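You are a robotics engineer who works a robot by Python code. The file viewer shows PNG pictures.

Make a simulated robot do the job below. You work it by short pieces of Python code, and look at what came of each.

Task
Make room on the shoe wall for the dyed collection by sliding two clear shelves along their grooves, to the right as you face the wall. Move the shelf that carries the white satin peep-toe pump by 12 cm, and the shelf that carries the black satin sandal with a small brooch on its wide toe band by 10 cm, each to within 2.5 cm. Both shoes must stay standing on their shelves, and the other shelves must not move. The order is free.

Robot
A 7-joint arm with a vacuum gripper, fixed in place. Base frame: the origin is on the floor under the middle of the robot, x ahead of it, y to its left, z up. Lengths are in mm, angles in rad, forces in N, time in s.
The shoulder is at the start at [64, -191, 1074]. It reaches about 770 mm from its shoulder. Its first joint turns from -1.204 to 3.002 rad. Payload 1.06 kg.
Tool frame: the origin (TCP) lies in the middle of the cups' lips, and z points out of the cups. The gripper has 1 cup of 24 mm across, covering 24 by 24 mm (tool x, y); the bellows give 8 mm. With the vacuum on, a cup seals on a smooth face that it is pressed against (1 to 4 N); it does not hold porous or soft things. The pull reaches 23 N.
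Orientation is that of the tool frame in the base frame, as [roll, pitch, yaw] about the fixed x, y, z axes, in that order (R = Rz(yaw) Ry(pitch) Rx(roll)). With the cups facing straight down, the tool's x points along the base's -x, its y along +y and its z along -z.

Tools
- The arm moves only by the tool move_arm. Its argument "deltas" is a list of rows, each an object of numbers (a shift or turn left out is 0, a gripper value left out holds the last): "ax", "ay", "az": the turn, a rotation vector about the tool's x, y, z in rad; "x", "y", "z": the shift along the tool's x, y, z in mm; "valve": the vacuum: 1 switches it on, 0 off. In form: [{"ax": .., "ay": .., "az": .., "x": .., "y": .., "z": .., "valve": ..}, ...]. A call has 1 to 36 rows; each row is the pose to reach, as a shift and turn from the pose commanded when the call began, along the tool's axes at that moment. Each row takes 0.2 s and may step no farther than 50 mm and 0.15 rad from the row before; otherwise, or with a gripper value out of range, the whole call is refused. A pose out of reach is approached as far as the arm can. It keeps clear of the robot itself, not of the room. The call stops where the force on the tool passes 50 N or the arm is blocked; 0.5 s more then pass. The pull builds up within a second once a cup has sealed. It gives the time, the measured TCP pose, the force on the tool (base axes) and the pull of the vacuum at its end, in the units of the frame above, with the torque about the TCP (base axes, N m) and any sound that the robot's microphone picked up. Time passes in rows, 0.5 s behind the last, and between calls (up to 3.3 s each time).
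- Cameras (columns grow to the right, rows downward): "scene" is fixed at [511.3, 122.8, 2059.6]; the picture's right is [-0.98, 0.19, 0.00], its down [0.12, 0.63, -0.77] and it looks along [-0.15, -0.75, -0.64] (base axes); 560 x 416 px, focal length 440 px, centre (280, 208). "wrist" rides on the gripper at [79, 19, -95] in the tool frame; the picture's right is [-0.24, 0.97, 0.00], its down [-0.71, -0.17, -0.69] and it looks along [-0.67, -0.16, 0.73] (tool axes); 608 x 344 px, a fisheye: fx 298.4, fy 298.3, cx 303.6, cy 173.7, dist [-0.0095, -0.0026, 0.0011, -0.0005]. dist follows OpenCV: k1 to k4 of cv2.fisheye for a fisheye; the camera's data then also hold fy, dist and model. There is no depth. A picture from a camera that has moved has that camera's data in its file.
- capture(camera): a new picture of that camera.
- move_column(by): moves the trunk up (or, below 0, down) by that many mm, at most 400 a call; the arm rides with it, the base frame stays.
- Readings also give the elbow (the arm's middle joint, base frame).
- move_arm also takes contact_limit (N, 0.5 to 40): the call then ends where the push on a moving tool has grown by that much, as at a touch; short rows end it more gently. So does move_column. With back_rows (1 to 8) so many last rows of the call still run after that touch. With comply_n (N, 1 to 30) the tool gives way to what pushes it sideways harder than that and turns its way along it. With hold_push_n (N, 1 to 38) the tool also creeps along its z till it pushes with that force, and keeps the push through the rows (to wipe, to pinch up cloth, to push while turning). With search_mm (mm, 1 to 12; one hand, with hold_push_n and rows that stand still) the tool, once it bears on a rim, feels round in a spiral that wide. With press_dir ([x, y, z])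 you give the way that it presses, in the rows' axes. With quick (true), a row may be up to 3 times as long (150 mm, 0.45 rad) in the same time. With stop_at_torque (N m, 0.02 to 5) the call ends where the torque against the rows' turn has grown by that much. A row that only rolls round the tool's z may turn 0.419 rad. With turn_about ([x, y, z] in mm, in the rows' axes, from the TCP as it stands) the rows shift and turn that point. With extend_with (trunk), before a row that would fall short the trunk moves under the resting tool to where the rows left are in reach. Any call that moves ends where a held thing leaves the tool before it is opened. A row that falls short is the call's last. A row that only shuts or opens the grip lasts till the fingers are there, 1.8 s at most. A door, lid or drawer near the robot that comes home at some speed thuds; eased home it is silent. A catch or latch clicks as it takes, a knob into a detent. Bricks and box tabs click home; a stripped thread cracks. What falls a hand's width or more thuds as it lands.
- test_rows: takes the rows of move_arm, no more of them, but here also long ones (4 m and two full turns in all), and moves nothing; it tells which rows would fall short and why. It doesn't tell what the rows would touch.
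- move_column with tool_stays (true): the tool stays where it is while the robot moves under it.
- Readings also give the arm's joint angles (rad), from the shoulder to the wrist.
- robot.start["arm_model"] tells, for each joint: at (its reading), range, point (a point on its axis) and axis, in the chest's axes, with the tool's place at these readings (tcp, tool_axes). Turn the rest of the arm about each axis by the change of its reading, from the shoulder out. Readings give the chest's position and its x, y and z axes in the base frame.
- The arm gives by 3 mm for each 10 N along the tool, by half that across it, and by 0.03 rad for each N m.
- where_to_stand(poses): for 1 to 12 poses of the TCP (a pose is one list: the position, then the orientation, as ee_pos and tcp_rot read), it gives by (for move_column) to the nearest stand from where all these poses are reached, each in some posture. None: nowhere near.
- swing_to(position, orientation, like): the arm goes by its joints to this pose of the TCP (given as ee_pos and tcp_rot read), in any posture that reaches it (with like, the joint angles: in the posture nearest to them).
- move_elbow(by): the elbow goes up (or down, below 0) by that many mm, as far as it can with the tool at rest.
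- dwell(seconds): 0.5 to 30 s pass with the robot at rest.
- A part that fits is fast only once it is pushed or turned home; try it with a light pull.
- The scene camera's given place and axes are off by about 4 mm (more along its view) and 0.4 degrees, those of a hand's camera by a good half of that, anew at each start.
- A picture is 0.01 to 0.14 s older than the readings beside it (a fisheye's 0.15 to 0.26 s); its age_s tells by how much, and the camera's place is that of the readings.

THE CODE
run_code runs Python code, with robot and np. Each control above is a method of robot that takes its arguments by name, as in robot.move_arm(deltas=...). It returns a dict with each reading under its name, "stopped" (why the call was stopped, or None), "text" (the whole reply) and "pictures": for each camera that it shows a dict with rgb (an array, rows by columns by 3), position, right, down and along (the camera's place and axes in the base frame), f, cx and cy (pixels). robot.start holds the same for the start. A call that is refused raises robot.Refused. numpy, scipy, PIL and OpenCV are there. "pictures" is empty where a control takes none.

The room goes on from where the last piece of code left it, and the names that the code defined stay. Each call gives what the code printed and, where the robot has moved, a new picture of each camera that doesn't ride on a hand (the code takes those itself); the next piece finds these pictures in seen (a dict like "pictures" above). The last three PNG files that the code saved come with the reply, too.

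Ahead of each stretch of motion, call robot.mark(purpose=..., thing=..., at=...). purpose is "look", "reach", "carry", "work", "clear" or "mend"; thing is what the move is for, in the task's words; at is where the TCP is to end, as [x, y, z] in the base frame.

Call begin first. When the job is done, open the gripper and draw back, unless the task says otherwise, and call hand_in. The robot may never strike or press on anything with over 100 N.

Request:
begin()

```text
The code runs in /workdir/runs/start0.
time: 0.0
ee_pos: [422.0, -318.9, 1266.1]
tcp_rot: [-3.141, -0.001, -3.141]
contact_force: [0.8, 0.6, -0.8]
wrist_torque: [0.06, -0.02, 0.0]
pull: 0.0
joint angles: [0.15, 2.525, 0.838, 1.232, 2.396, -2.011, 0.433]
elbow: [167.8, -347.7, 1311.6]
trunk travel left (down, up): [-369.0, 124.0]
chest position: [47.0, -0.8, 1082.6]
chest axes: [[0.8816, 0.0, -0.472], [0.0, 1.0, 0.0], [0.472, 0.0, 0.8816]]
at 0 s; pictures: scene
```

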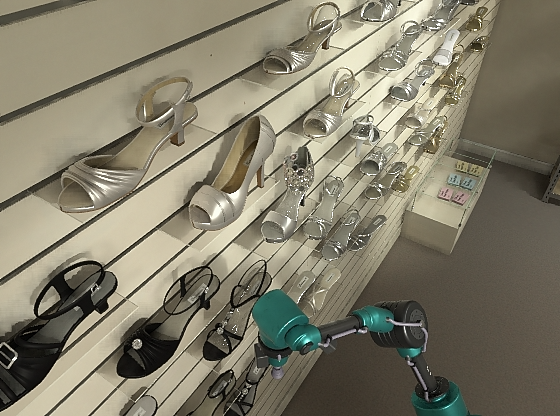

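```python
from PIL import Image
import json
s=robot.start
for k,v in s.items():
    if k!='pictures': print(k,':',v)
for c,p in s['pictures'].items():
    print(c,{k:v for k,v in p.items() if k!='rgb'})
r=robot.capture(camera='wrist')
w0=r['pictures']['wrist']
print({k:v for k,v in w0.items() if k!='rgb'})
Image.fromarray(w0['rgb']).resize((1216,688),Image.LANCZOS).save('w0.png')
s0=s['pictures']['scene']
Image.fromarray(s0['rgb']).resize((1680,1248),Image.LANCZOS).save('s0.png')
```

```text
stopped : None
text : time: 0.0
ee_pos: [422.0, -318.9, 1266.1]
tcp_rot: [-3.141, -0.001, -3.141]
contact_force: [0.8, 0.6, -0.8]
wrist_torque: [0.06, -0.02, 0.0]
pull: 0.0
joint angles: [0.15, 2.525, 0.838, 1.232, 2.396, -2.011, 0.433]
elbow: [167.8, -347.7, 1311.6]
trunk travel left (down, up): [-369.0, 124.0]
chest position: [47.0, -0.8, 1082.6]
chest axes: [[0.8816, 0.0, -0.472], [0.0, 1.0, 0.0], [0.472, 0.0, 0.8816]]
time : 0.0
ee_pos : [422.0, -318.9, 1266.1]
tcp_rot : [-3.141, -0.001, -3.141]
contact_force : [0.8, 0.6, -0.8]
wrist_torque : [0.06, -0.02, 0.0]
pull : 0.0
joint angles : [0.15, 2.525, 0.838, 1.232, 2.396, -2.011, 0.433]
elbow : [167.8, -347.7, 1311.6]
trunk travel left (down, up) : [-369.0, 124.0]
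chest position : [47.0, -0.8, 1082.6]
chest axes : [[0.8816, 0.0, -0.472], [0.0, 1.0, 0.0], [0.472, 0.0, 0.8816]]
arm_model : {'at': [0.1501, 2.52514, 0.83758, 1.2322, 2.39616, -2.0101, 0.43302], 'range': [[-1.15192, 2.96706], [-0.40143, 2.56563], [-2.56563, 2.56563], [0.03491, 2.51327], [-2.86234, 2.86234], [-2.00713, 2.00713], [-3.00197, 3.00197]], 'point': [[20.0, -124.4, 0.0], [20.0, -191.4, 0.0], [9.0, -243.7, 73.0], [0.4, -348.4, 258.4], [38.0, -336.0, 343.2], [159.0, -318.0, 499.4], [185.0, -318.0, 451.0]], 'axis': [[0.0, -1.0, 0.0], [-0.9888, 0.0, -0.1495], [-0.122, -0.5781, 0.8068], [-0.7925, 0.5461, 0.2715], [0.5231, 0.3798, 0.7629], [0.3697, -0.9077, 0.1984], [0.4726, -0.0002, -0.8813]], 'slides': [False, False, False, False, False, False, False], 'tcp': [245.4, -318.0, 338.2], 'tool_axes': [[-0.8813, 0.0, -0.4726], [0.0001, 1.0, -0.0001], [0.4726, -0.0002, -0.8813]]}
scene {'position': array([ 511.3,  122.8, 2059.6]), 'right': array([-0.9815,  0.1917,  0.    ]), 'down': array([ 0.1226,  0.6277, -0.7688]), 'along': array([-0.1473, -0.7545, -0.6395]), 'f': 440.4, 'cx': 280.0, 'cy': 208.0, 'age_s': 0.048}
wrist {'position': array([ 341.2, -298.4, 1359.8]), 'right': array([ 2.348e-01,  9.720e-01, -8.000e-04]), 'down': array([ 0.7081, -0.1704,  0.6852]), 'along': array([ 0.666 , -0.1614, -0.7283]), 'f': 298.4, 'cx': 303.6, 'cy': 173.7, 'fy': 298.3, 'dist': array([-0.0095, -0.0026,  0.0011, -0.0005]), 'model': 'fisheye', 'age_s': 0.235}
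{'position': array([ 341.2, -298.4, 1359.8]), 'right': array([ 2.348e-01,  9.720e-01, -8.000e-04]), 'down': array([ 0.7081, -0.1704,  0.6852]), 'along': array([ 0.666 , -0.1614, -0.7283]), 'f': 298.4, 'cx': 303.6, 'cy': 173.7, 'fy': 298.3, 'dist': array([-0.0095, -0.0026,  0.0011, -0.0005]), 'model': 'fisheye', 'age_s': 0.235}
at 0 s; pictures: w0.png, s0.png
```

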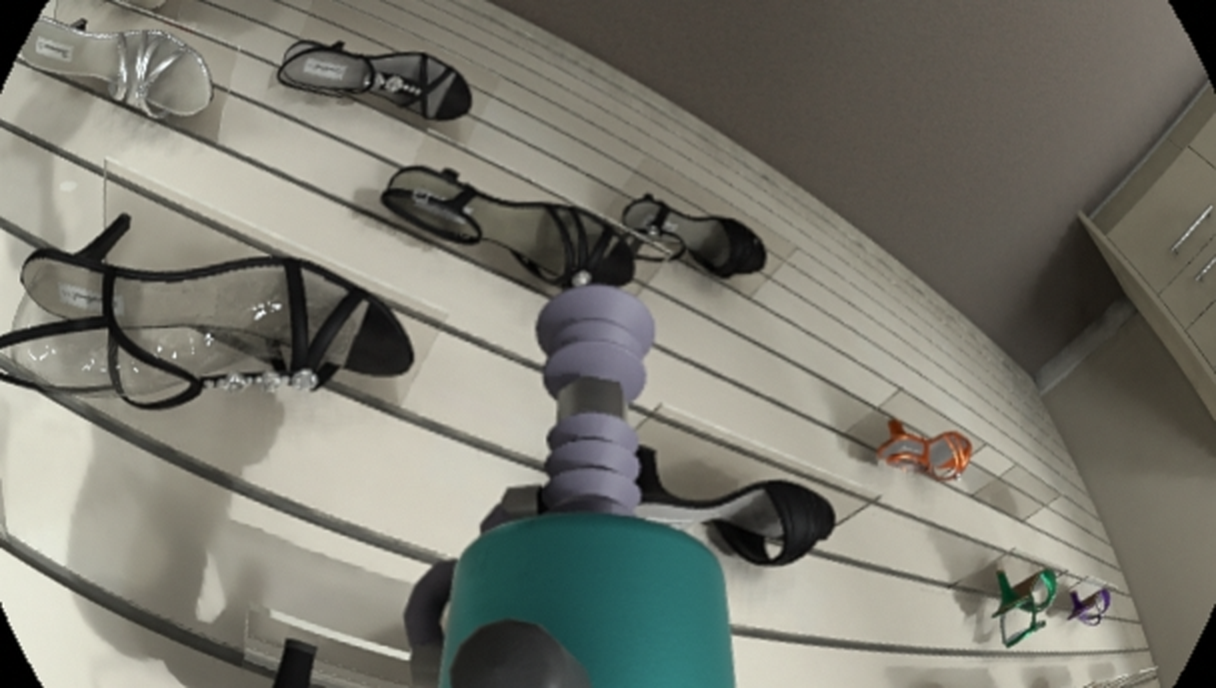

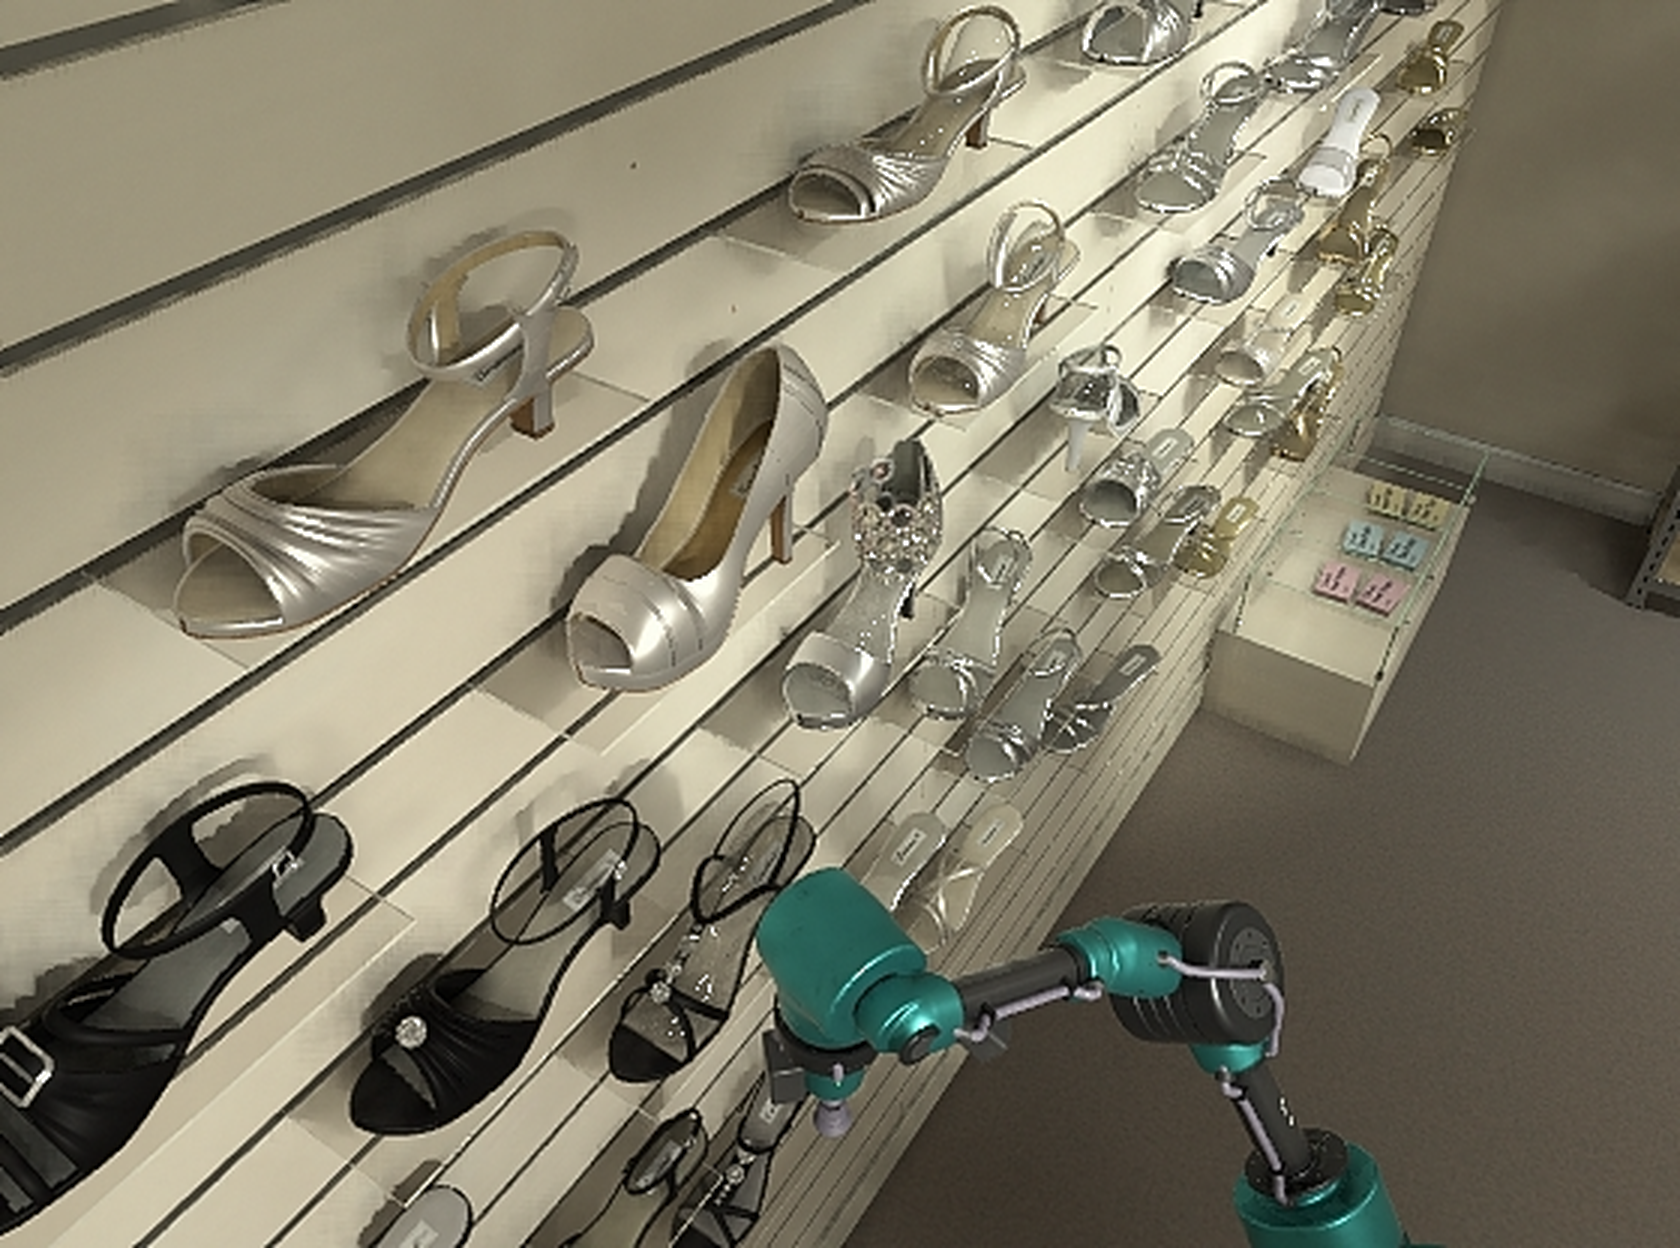

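```python
import cv2
from PIL import ImageDraw
def crop(p,box,sc,name,grid=10,enh=False):
    a=p['rgb'] if isinstance(p,dict) else p
    x0,y0,x1,y1=box
    a=a[y0:y1,x0:x1]
    if enh:
        lab=cv2.cvtColor(a,cv2.COLOR_RGB2LAB)
        lab[...,0]=cv2.createCLAHE(clipLimit=3.0,tileGridSize=(3,3)).apply(lab[...,0])
        a=cv2.cvtColor(lab,cv2.COLOR_LAB2RGB)
    im=Image.fromarray(a).resize(((x1-x0)*sc,(y1-y0)*sc),Image.BICUBIC)
    d=ImageDraw.Draw(im)
    for x in range((x0//grid+1)*grid,x1,grid):
        d.line([((x-x0+.5)*sc,0),((x-x0+.5)*sc,8)],fill=(255,0,0)); d.text(((x-x0+.5)*sc+2,8),str(x),fill=(255,0,0))
    for y in range((y0//grid+1)*grid,y1,grid):
        d.line([(0,(y-y0+.5)*sc),(8,(y-y0+.5)*sc)],fill=(255,0,0)); d.text((10,(y-y0+.5)*sc-4),str(y),fill=(255,0,0))
    im.save(name); return im
crop(s0,(140,105,300,265),7,'a.png')
crop(s0,(80,255,240,415),7,'b.png')
crop(w0,(0,50,260,344),4,'c.png',grid=20)
```

```text
at 0 s; pictures: a.png, b.png, c.png
```

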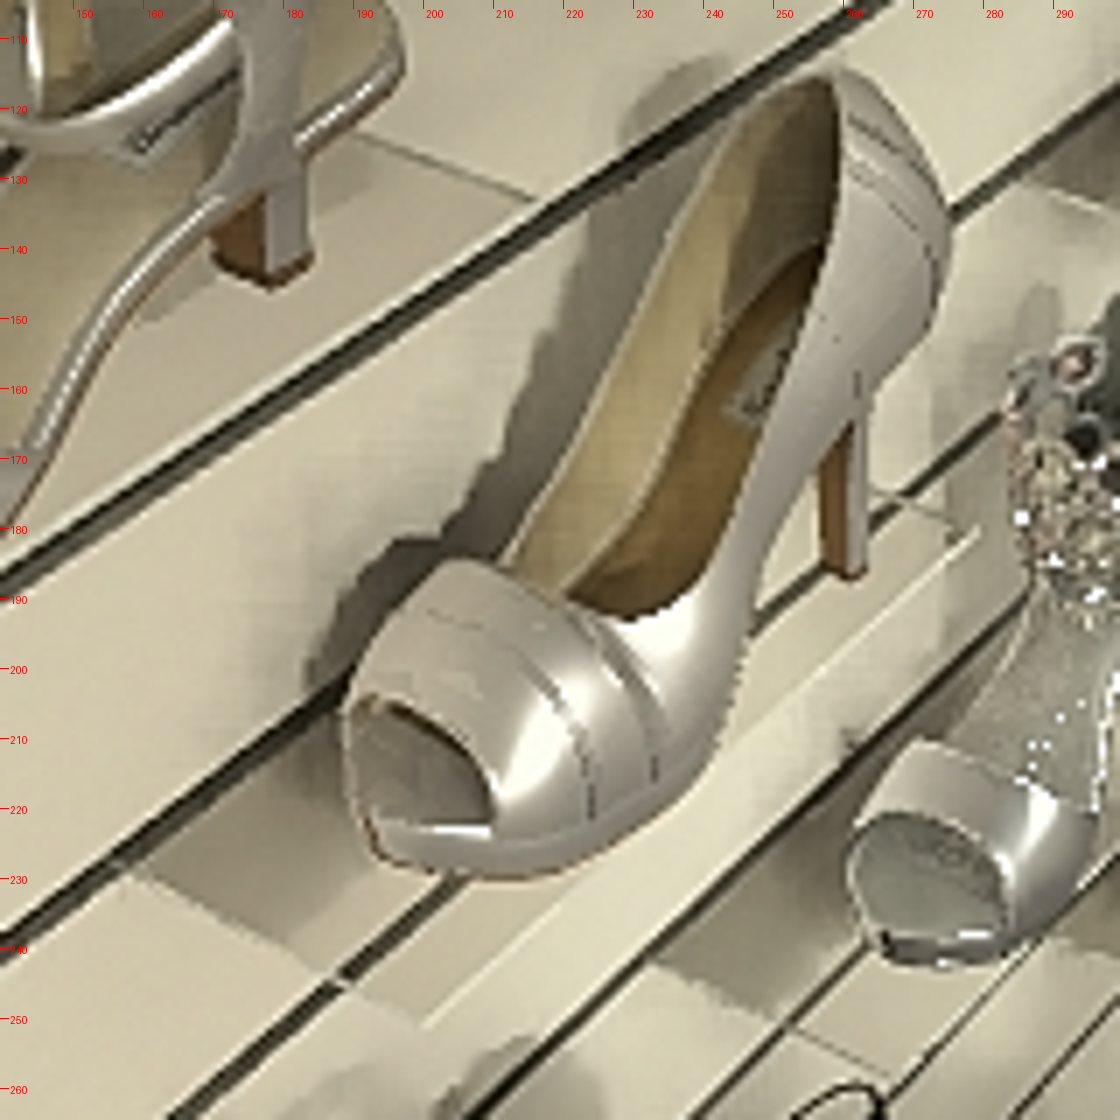

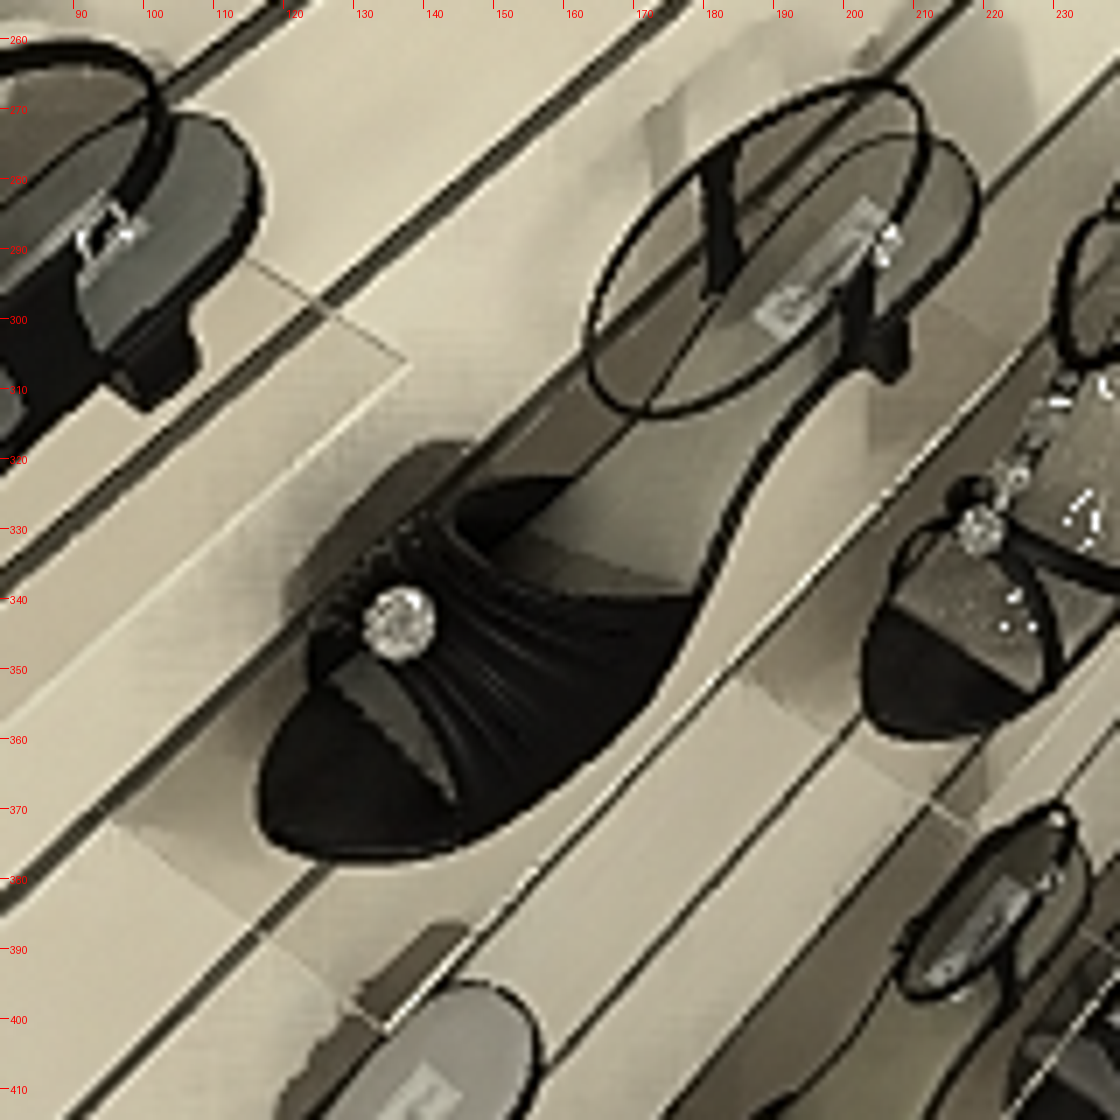

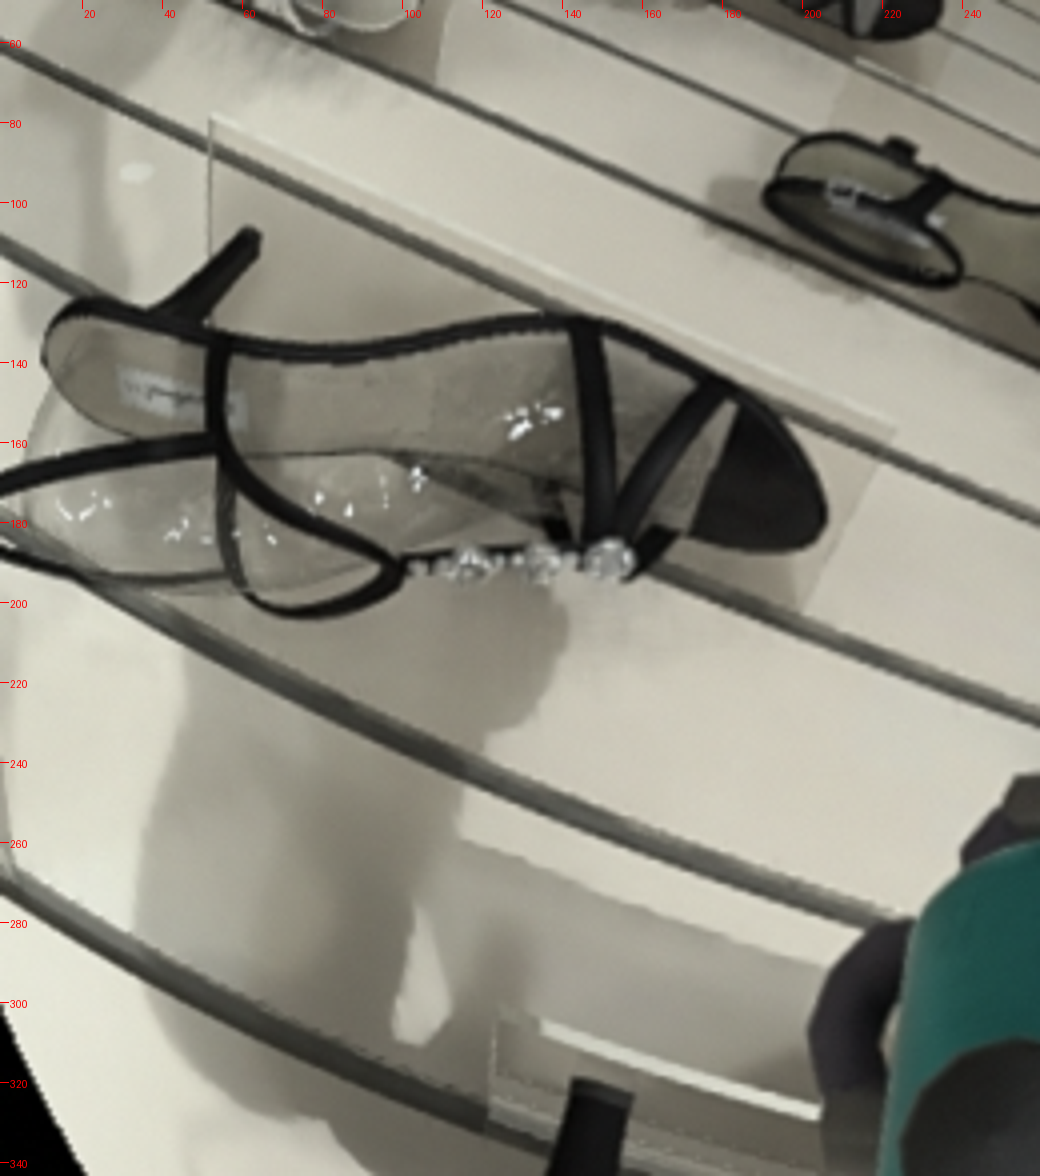

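```python
def ray(p,u,v):
    if p.get('model')=='fisheye':
        K=np.array([[p['f'],0,p['cx']],[0,p['fy'],p['cy']],[0,0,1.]])
        xd=(u-p['cx'])/p['f']; yd=(v-p['cy'])/p['fy']; td=np.hypot(xd,yd); k=p['dist']; t=td
        for _ in range(20): t=td/(1+k[0]*t**2+k[1]*t**4+k[2]*t**6+k[3]*t**8)
        d=np.array([np.sin(t)*xd/max(td,1e-9),np.sin(t)*yd/max(td,1e-9),np.cos(t)])
    else:
        d=np.array([(u-p['cx'])/p['f'],(v-p['cy'])/p['f'],1.])
    d=d[0]*np.array(p['right'])+d[1]*np.array(p['down'])+d[2]*np.array(p['along'])
    return np.array(p['position'],float),d/np.linalg.norm(d)
def proj(p,X):
    X=np.asarray(X,float)-p['position']
    x=X@p['right'];y=X@p['down'];z=X@p['along']
    if p.get('model')=='fisheye':
        r=np.hypot(x,y);t=np.arctan2(r,z);k=p['dist'];td=t*(1+k[0]*t**2+k[1]*t**4+k[2]*t**6+k[3]*t**8)
        return np.stack([p['cx']+p['f']*td*x/r,p['cy']+p['fy']*td*y/r],-1)
    return np.stack([p['cx']+p['f']*x/z,p['cy']+p['f']*y/z],-1)
def tri(*obs):
    A=np.zeros((3,3));b=np.zeros(3);R=[ray(*o) for o in obs]
    for o,d in R:
        M=np.eye(3)-np.outer(d,d);A+=M;b+=M@o
    X=np.linalg.solve(A,b)
    return X.round(1),[round(float(np.linalg.norm(np.cross(X-o,d))),1) for o,d in R]
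def hit(p,u,v,ax,val):
    o,d=ray(p,u,v);return (o+d*(val-o[ax])/d[ax]).round(1)
print('brooch T',tri((s0,219.5,330),(w0,151.5,189)))
print('toe T',tri((s0,207,359),(w0,206,180)))
print('shelf back left',tri((s0,184,350.5),(w0,199,203)))
print('heel brooch',tri((s0,206,308),(w0,150,320)))
# groove lines in the scene
L=[((0,204),(290,60)),((0,282),(262,107)),((140,240),(189,203)),((80,383),(122,345)),((0,120),(275,4)),((0,20),(60,0))]
for a,b in L:
    n=np.cross(ray(s0,*a)[1],ray(s0,*b)[1]); d=np.cross(n,[0,0,1]); print(d/np.linalg.norm(d))
for a,b in [((0,60),(259,178)),((163,193),(259,228)),((30,198),(220,280)),((0,268),(120,328))]:
    n=np.cross(ray(w0,*a)[1],ray(w0,*b)[1]); d=np.cross(n,[0,0,1]); print(d/np.linalg.norm(d))
```

```text
brooch T (array([ 534.9, -540.6, 1127.4]), [0.3, 0.3])
toe T (array([ 573.3, -491. , 1085.6]), [1.8, 1.8])
shelf back left (array([ 629.9, -536.8, 1069.5]), [1.3, 1.3])
heel brooch (array([ 553.1, -491.6, 1287.3]), [2.9, 2.9])
[ 0.75680937  0.65363566 -0.        ]
[ 0.70161157  0.71255962 -0.        ]
[ 0.70869106  0.70551895 -0.        ]
[ 0.71767354  0.6963797  -0.        ]
[ 0.70212887  0.71204989 -0.        ]
[ 0.57423154  0.81869294 -0.        ]
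[-0.70952205 -0.70468324  0.        ]
[-0.68223265 -0.73113516  0.        ]
[-0.71250163 -0.70167046  0.        ]
[-0.70528981 -0.7089191   0.        ]
at 0 s; pictures: none, as the robot has not moved
```

```python
th=np.radians(45)
A=np.array([-np.cos(th),-np.sin(th),0]);B=np.array([np.sin(th),-np.cos(th),0]);Z=np.array([0,0,1.])
W=np.stack([A,B,Z],1) # wall->base
def toW(X): return (np.asarray(X)@W).round(1)
def toB(w): return np.asarray(w,float)@W.T
def hitW(p,u,v,ax,val):
    o,d=ray(p,u,v);o=o@W;d=d@W;return (o+d*(val-o[ax])/d[ax]).round(1)
def rect(p,D,a0,a1,z0,z1,sc=1):
    aa,zz=np.meshgrid(np.arange(a0,a1,1/sc),np.arange(z1,z0,-1/sc))
    X=toB(np.stack([aa,np.full_like(aa,D),zz],-1))
    uv=proj(p,X).astype(np.float32)
    return cv2.remap(p['rgb'],uv[...,0],uv[...,1],cv2.INTER_CUBIC)
def lab(img,a0,a1,z0,z1,sc=1,st=100):
    im=Image.fromarray(img);d=ImageDraw.Draw(im)
    for a in range(-(-a0//st)*st,a1,st): d.line([((a-a0)*sc,0),((a-a0)*sc,10)],fill='red');d.text(((a-a0)*sc+2,10),str(a),fill='red')
    for z in range(-(-z0//st)*st,z1,st): d.line([(0,(z1-z)*sc),(10,(z1-z)*sc)],fill='red');d.text((12,(z1-z)*sc-4),str(z),fill='red')
    return im
bx=(-700,700,700,1900)
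lab(rect(s0,825,*bx),*bx).save('a.png')
lab(rect(w0,825,*bx),*bx).save('b.png')
```

```text
at 0 s; pictures: a.png, b.png
```

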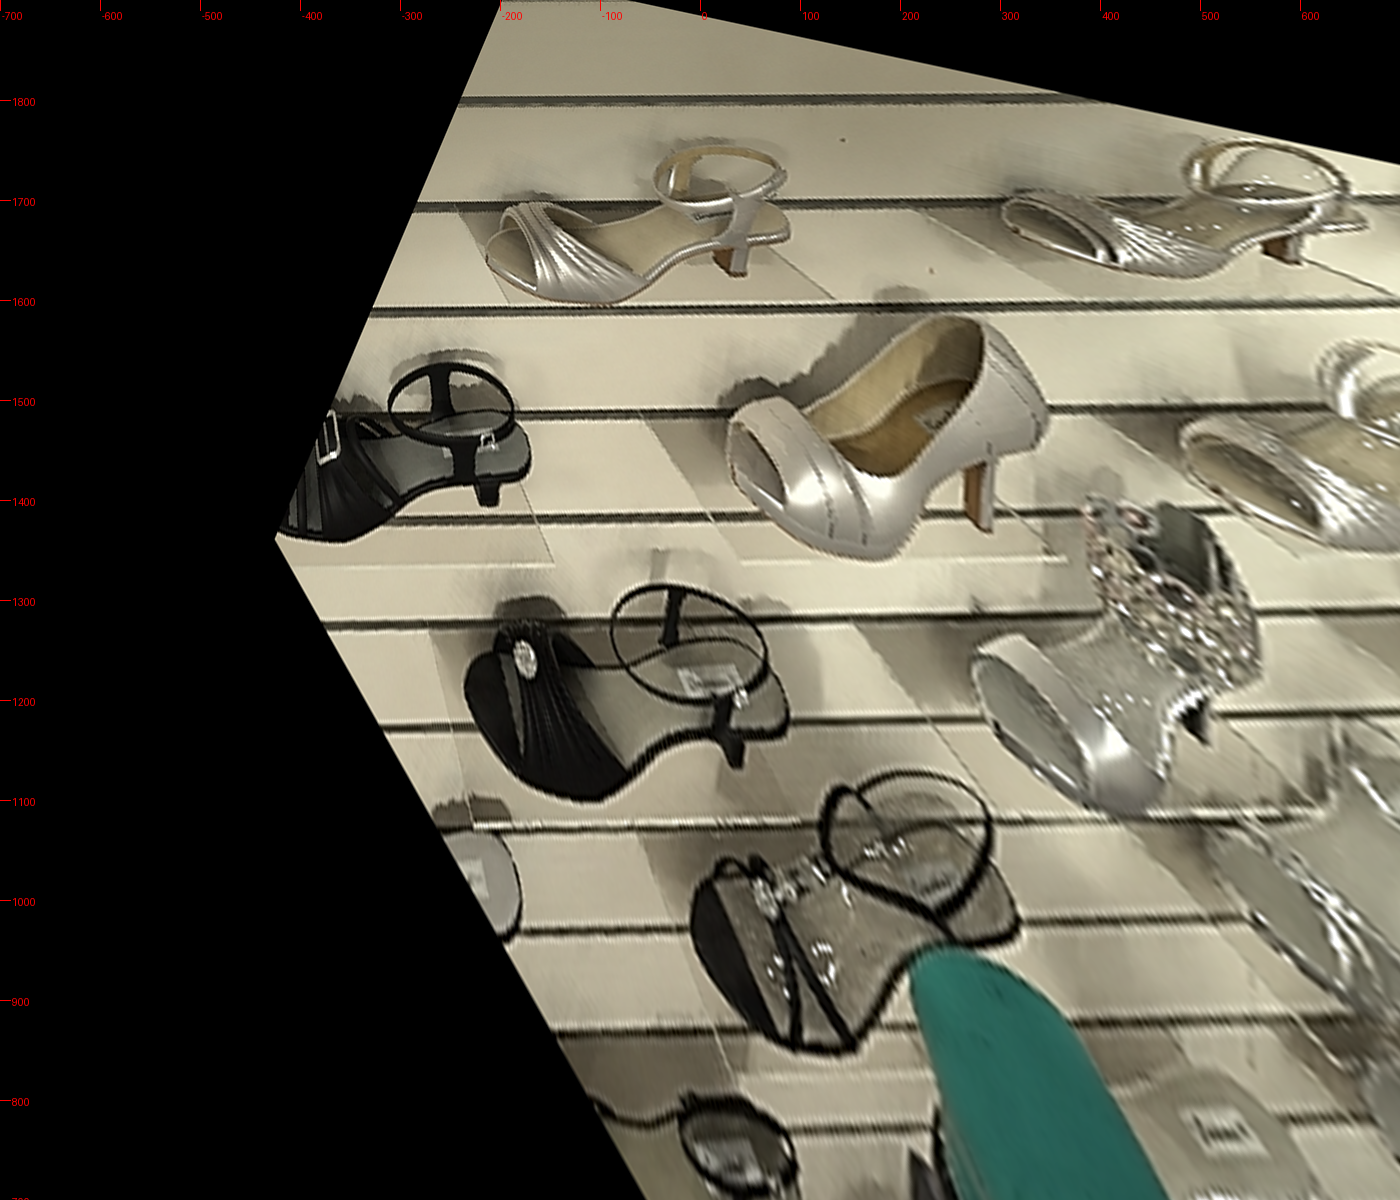

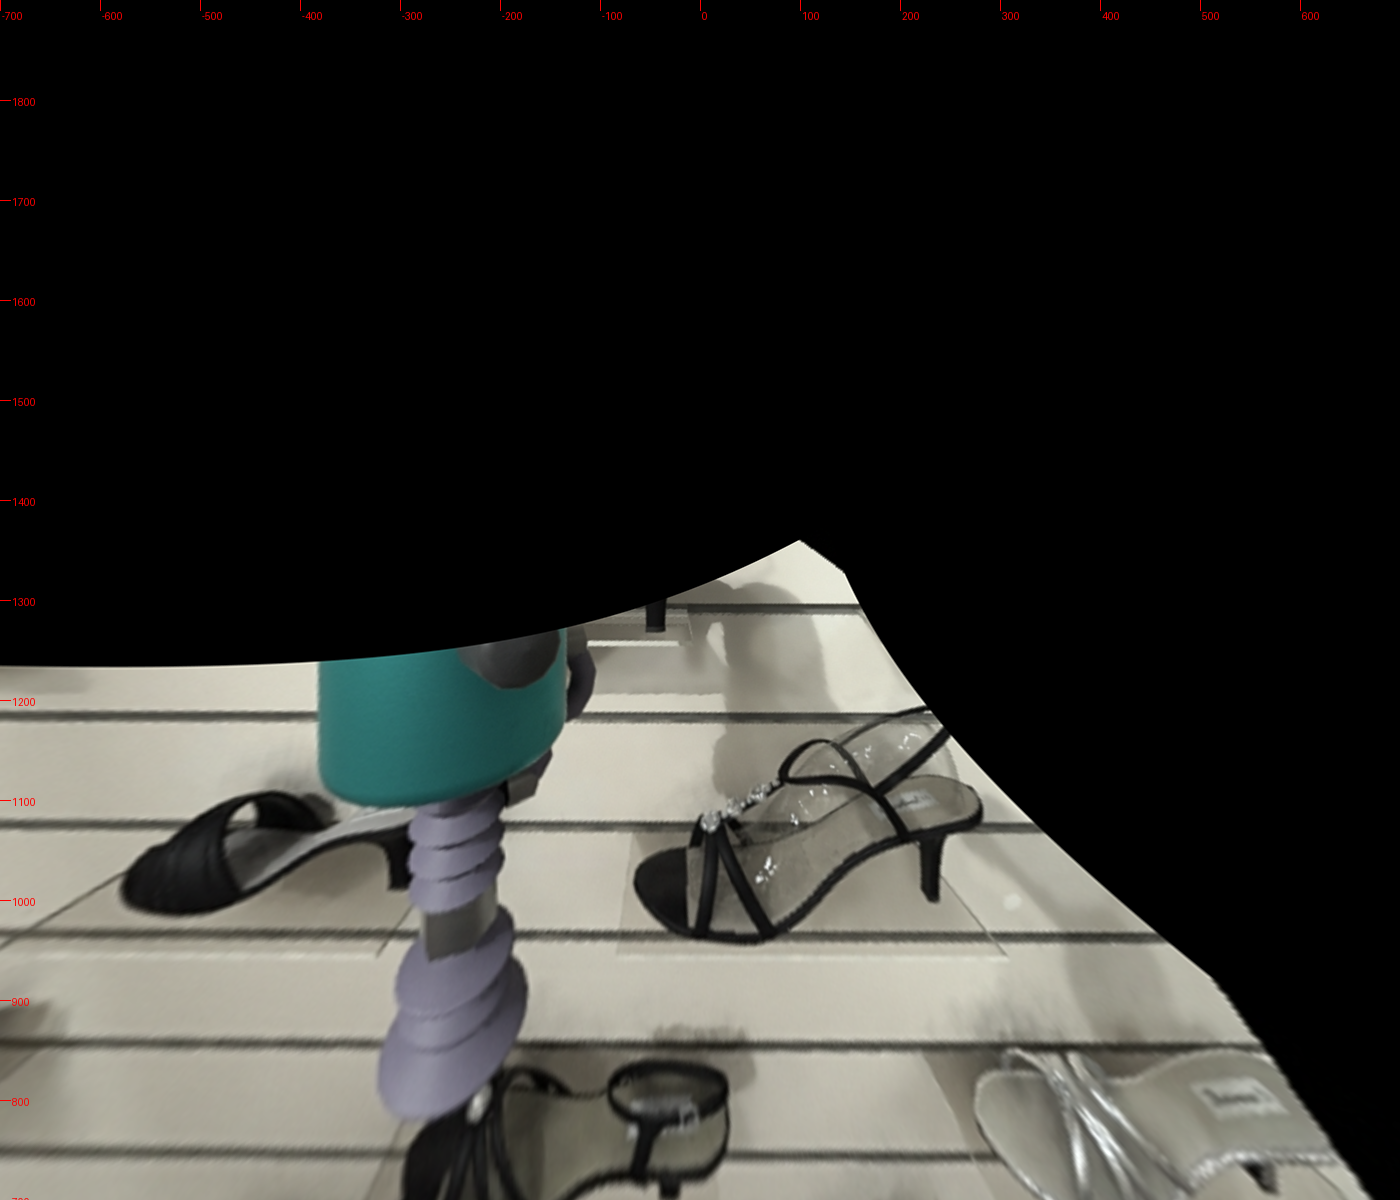

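```python
from scipy.ndimage import gaussian_filter1d, map_coordinates
from scipy.optimize import least_squares
from scipy.spatial.transform import Rotation as Rot
def groove_pts(p,D,zs,arng,slope=0,win=22):
    g=p['rgb'].astype(float).mean(2);out=[]
    H,Wd=g.shape
    for k,z0 in zs.items():
        for a in arng:
            zz=np.arange(-win,win+.1,.5)+z0+slope*a
            uv=proj(p,toB(np.stack([np.full_like(zz,a),np.full_like(zz,D),zz],-1)))
            if uv.min()<2 or uv[:,0].max()>Wd-3 or uv[:,1].max()>H-3: continue
            v=map_coordinates(g,[uv[:,1],uv[:,0]],order=1)
            e0,e1=v[:8].mean(),v[-8:].mean()
            if min(e0,e1)<125 or abs(e0-e1)>22: continue
            bg=np.linspace(e0,e1,len(v));d=bg-v
            if d.max()<45: continue
            w=np.clip(d-0.3*d.max(),0,None);c=(w*zz).sum()/w.sum();sd=np.sqrt((w*(zz-c)**2).sum()/w.sum())
            if sd>4.5: continue
            out.append((k,*proj(p,toB([a,D,c])),a,c))
    return np.array(out)
gs=groove_pts(s0,825,{5:1800,4:1695,3:1591,2:1487,1:1383,0:1278,-1:1176,-2:1075,-3:973,-4:872},np.arange(-400,1000,12),slope=0.013)
gw=groove_pts(w0,825,{0:1292,-1:1183,-2:1074,-3:964,-4:855,-5:745,-6:635,-7:525},np.arange(-800,600,12),slope=-0.003)
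for g in (gs,gw):
    for k in np.unique(g[:,0]):
        m=g[g[:,0]==k]; 
        if len(m)>2: print(k,len(m),np.polyfit(m[:,3],m[:,4],1).round(4))
crop(s0,(245,335,315,405),14,'a.png',grid=5)
print(proj(s0,s['ee_pos']),proj(w0,s['ee_pos']))
crop(s0,(170,250,300,416),8,'b.png',enh=True)
```

```text
-4.0 12 [1.940000e-02 8.694622e+02]
-3.0 39 [1.880000e-02 9.713544e+02]
-2.0 21 [1.7400000e-02 1.0724059e+03]
-1.0 26 [1.5600000e-02 1.1766557e+03]
0.0 22 [1.4100000e-02 1.2796296e+03]
1.0 51 [1.2400000e-02 1.3832626e+03]
2.0 22 [9.4000000e-03 1.4870675e+03]
3.0 52 [8.1000000e-03 1.5911339e+03]
4.0 18 [7.9000000e-03 1.6955324e+03]
5.0 40 [5.3000000e-03 1.8004974e+03]
-7.0 19 [-7.400000e-03  5.244981e+02]
-6.0 47 [-5.500000e-03  6.354323e+02]
-5.0 50 [-5.900000e-03  7.447126e+02]
-4.0 45 [-4.500000e-03  8.546413e+02]
-3.0 32 [-3.400000e-03  9.645465e+02]
-2.0 36 [-7.0000000e-04  1.0752349e+03]
-1.0 53 [-1.9000000e-03  1.1832399e+03]
0.0 4 [7.3000000e-03 1.2913781e+03]
[281.53394742 373.99695954] [301.50784742 165.38472014]
at 0 s; pictures: a.png, b.png
```

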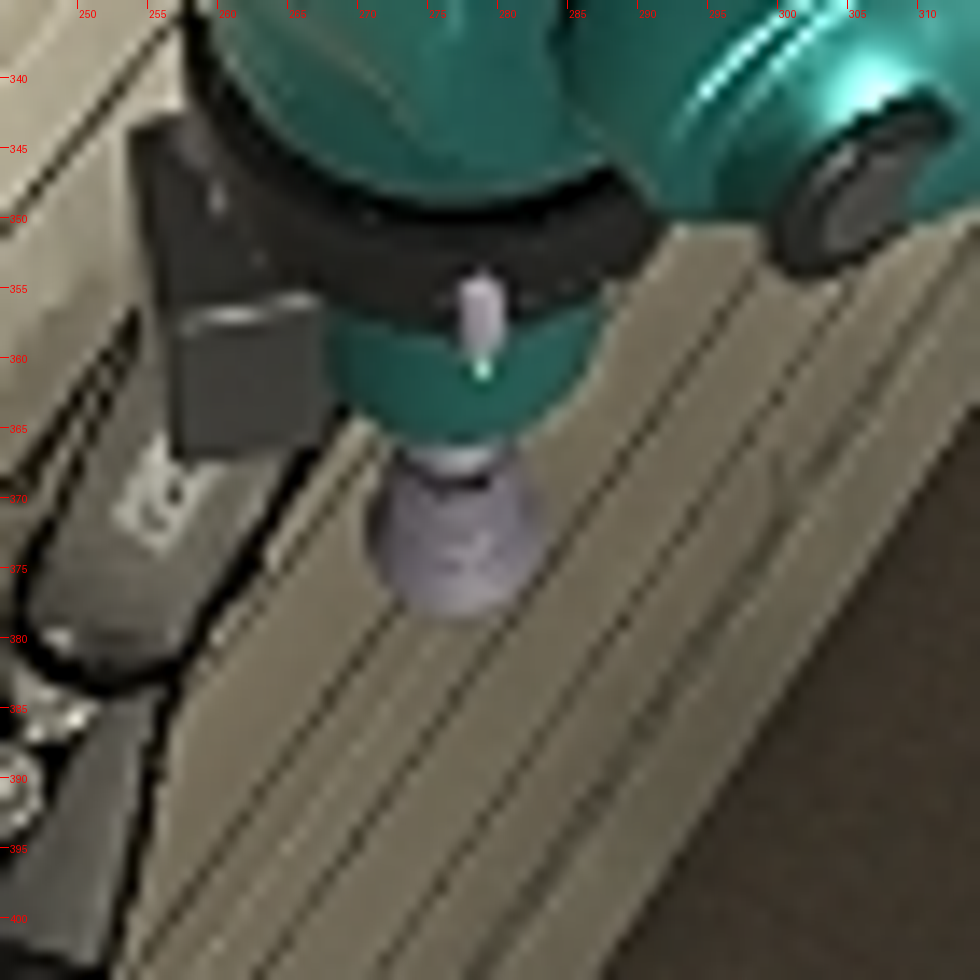

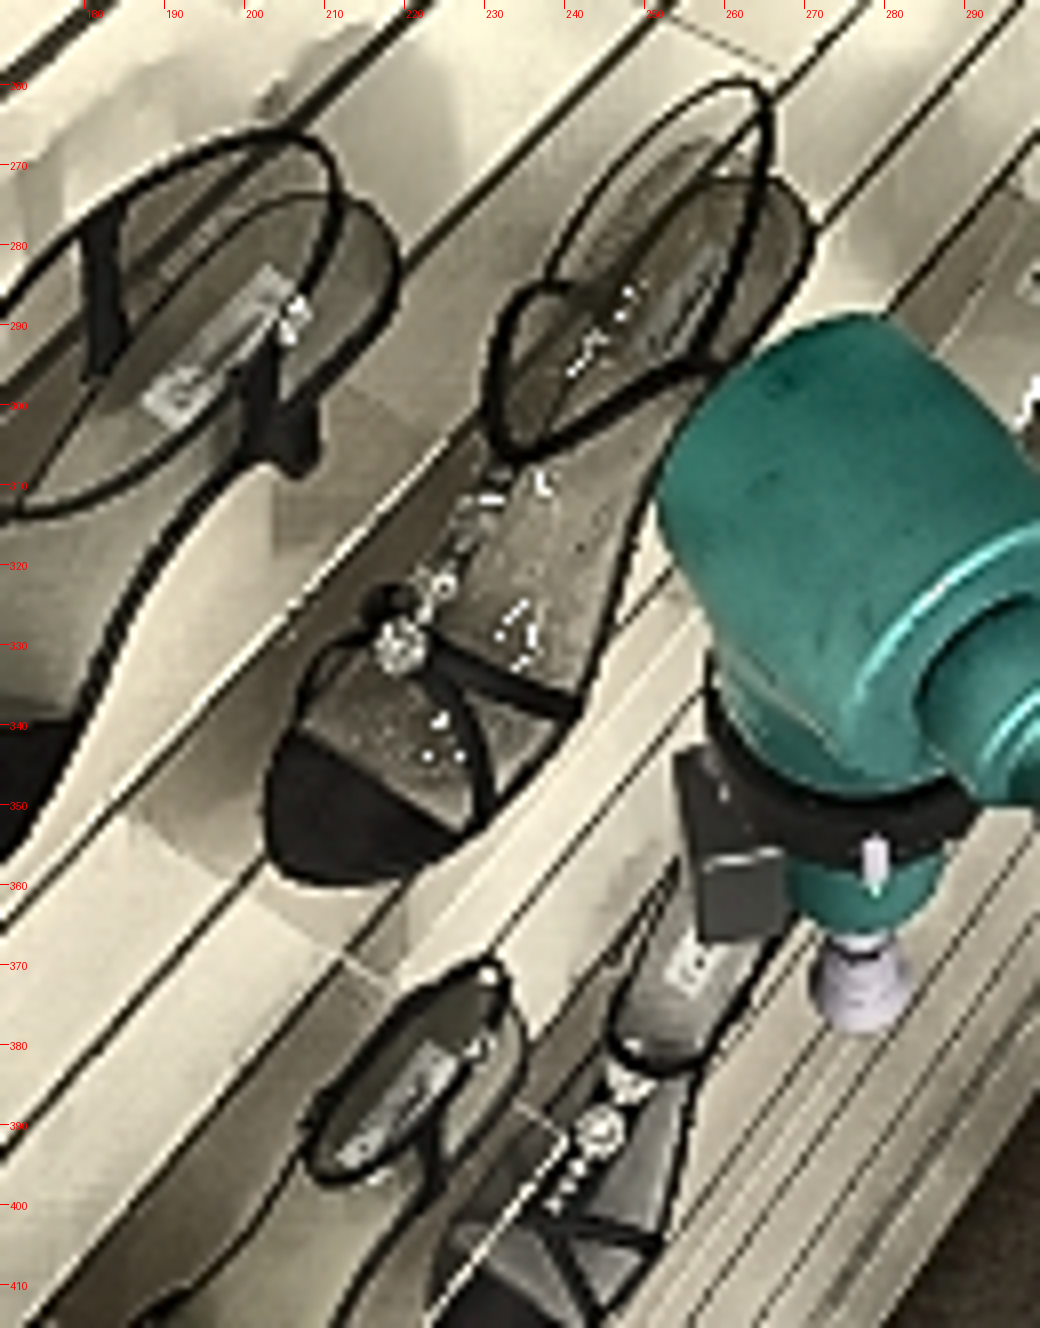

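```python
def Rof(r): return Rot.from_euler('xyz',r['tcp_rot']).as_matrix()
def adj(p,d):
    # d: shift (cam axes, mm), turn (cam axes, rad)
    q=dict(p);C=np.stack([p['right'],p['down'],p['along']],1)
    U,_,Vt=np.linalg.svd(C);C=U@Vt
    C2=C@Rot.from_rotvec(d[3:6]).as_matrix()
    q['position']=np.array(p['position'])+C@d[:3];q['right'],q['down'],q['along']=C2.T
    if p.get('model')!='fisheye': q['cx']=p['cx']-.5;q['cy']=p['cy']-.5
    return q
pairs=[((219.5,330),(151.5,189)),((219,373),(223,157)),((244.3,391),(196.3,41.8)),((240,391),(213.5,64.5))]
def gres(p,g,th,D,z0,pt):
    a=np.array([-np.cos(th),-np.sin(th),0]);b=np.array([np.sin(th),-np.cos(th),0]);o=p['position'];r=[]
    for k,u,v,_,_ in g:
        n=np.cross(b*D+Z*(z0+k*pt)-o,a);n/=np.linalg.norm(n)
        r.append(ray(p,u,v)[1]@n*p['f'])
    return np.array(r)
def res(x):
    S=adj(s0,x[:6]);Wc=adj(w0,x[6:12]);r=[]
    r+=list(x[:3]/[4,4,6])+list(x[3:6]/.007)+list(x[6:9]/2.5)+list(x[9:12]/.004)
    r+=list(gres(S,gs[::2],*x[12:16])/.5)+list(gres(Wc,gw[::2],*x[12:16])/.5)
    for i,(a,b) in enumerate(pairs):
        X=x[16+3*i:19+3*i];r+=list((proj(S,X)-a)/.7)+list((proj(Wc,X)-b)/.7)
    r+=list((proj(S,s['ee_pos'])-[277,374])/[.5,1.5])
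    return np.array(r)
x0=np.r_[np.zeros(12),np.pi/4,825,1290,105,np.concatenate([tri((s0,*a),(w0,*b))[0] for a,b in pairs])]
f=least_squares(res,x0,loss='soft_l1',x_scale='jac')
sd=np.sqrt(np.diag(np.linalg.inv(f.jac.T@f.jac)))
np.set_printoptions(suppress=True,precision=4,linewidth=150)
print(f.x[:16],sd[:16],np.degrees(f.x[12]),f.cost,f.fun[-18:],sep='\n')
print(toW(f.x[16:].reshape(-1,3)))
```

```text
[  -0.6144   -2.5626    1.4016   -0.0036    0.0105    0.001    -0.0957    0.6267    0.6172   -0.002     0.0001   -0.0034    0.7853  801.5927
 1297.6685  101.7508]
[2.1223 2.997  5.7289 0.0015 0.0032 0.0027 2.1477 2.0625 2.054  0.0013 0.0028 0.003  0.004  3.0647 2.7002 0.8117]
44.993025766491314
31.419678419388056
[-0.0483  0.2917 -0.144   0.0413 -0.2014 -1.718   0.4475 -0.2489 -0.0327 -0.06    0.0389 -0.0337  0.3278  0.7347 -0.3563  0.2951 -0.1715 -0.4691]
[[   0.6  740.3 1144.4]
 [ -65.2  693.3 1095. ]
 [  76.6  746.4  720.2]
 [   4.5  696.7  885.8]]
at 0 s; pictures: none, as the robot has not moved
```

```python
dS=f.x[:6].copy();dW=f.x[6:12].copy();D=f.x[13];z0=f.x[14];pt=f.x[15]
S0=adj(s0,dS);W0=adj(w0,dW)
def top(p,z,a0,a1,b0,b1,sc=2,st=50,enh=True):
    aa,bb=np.meshgrid(np.arange(a0,a1,1/sc),np.arange(b1,b0,-1/sc))
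    uv=proj(p,toB(np.stack([aa,bb,np.full_like(aa,z)],-1))).astype(np.float32)
    a=cv2.remap(p['rgb'],uv[...,0],uv[...,1],cv2.INTER_CUBIC)
    if enh: a=np.clip((a.astype(float)-60)*1.45,0,255).astype(np.uint8)
    return lab(a,a0,a1,b0,b1,sc,st)
top(S0,z0,-400,400,600,900).save('a.png')
top(S0,z0+2*pt,-350,500,600,900).save('b.png')
bx=(-500,800,900,1900)
lab(rect(S0,D,*bx),*bx).save('c.png')
for n,uv,z in [('bk back l',(94,371),z0),('bk front l',(134.5,401.5),z0),('bk front r',(226,305.5),z0),('wh back l',(156,227.5),z0+2*pt),('wh front l',(200,251.3),z0+2*pt),('wh front r',(280,180.5),z0+2*pt),('buckle front r',(138,306),z0+2*pt)]:
    print(n,hitW(S0,*uv,2,z))
print(toW(s['ee_pos']),toW([64,-191,1074]),toW(s['elbow']))
for uv in [(223,157),(52,79),(199,203)]: print(hitW(W0,*uv,2,z0-2*pt))
```

```text
bk back l [-272.8  800.5 1297.7]
bk front l [-271.4  693.6 1297.7]
bk front r [ -18.8  690.4 1297.7]
wh back l [ -64.9  801.9 1501.2]
wh front l [ -66.1  692.3 1501.2]
wh front r [ 188.   690.6 1501.2]
buckle front r [-209.6  693.4 1501.2]
[ -72.9  523.9 1266.1] [  89.8  180.3 1074. ] [ 127.2  364.5 1311.6]
[ -65.1  694.5 1094.2]
[ 185.1  693.4 1094.2]
[ -64.7  794.6 1094.2]
at 0 s; pictures: a.png, b.png, c.png
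```

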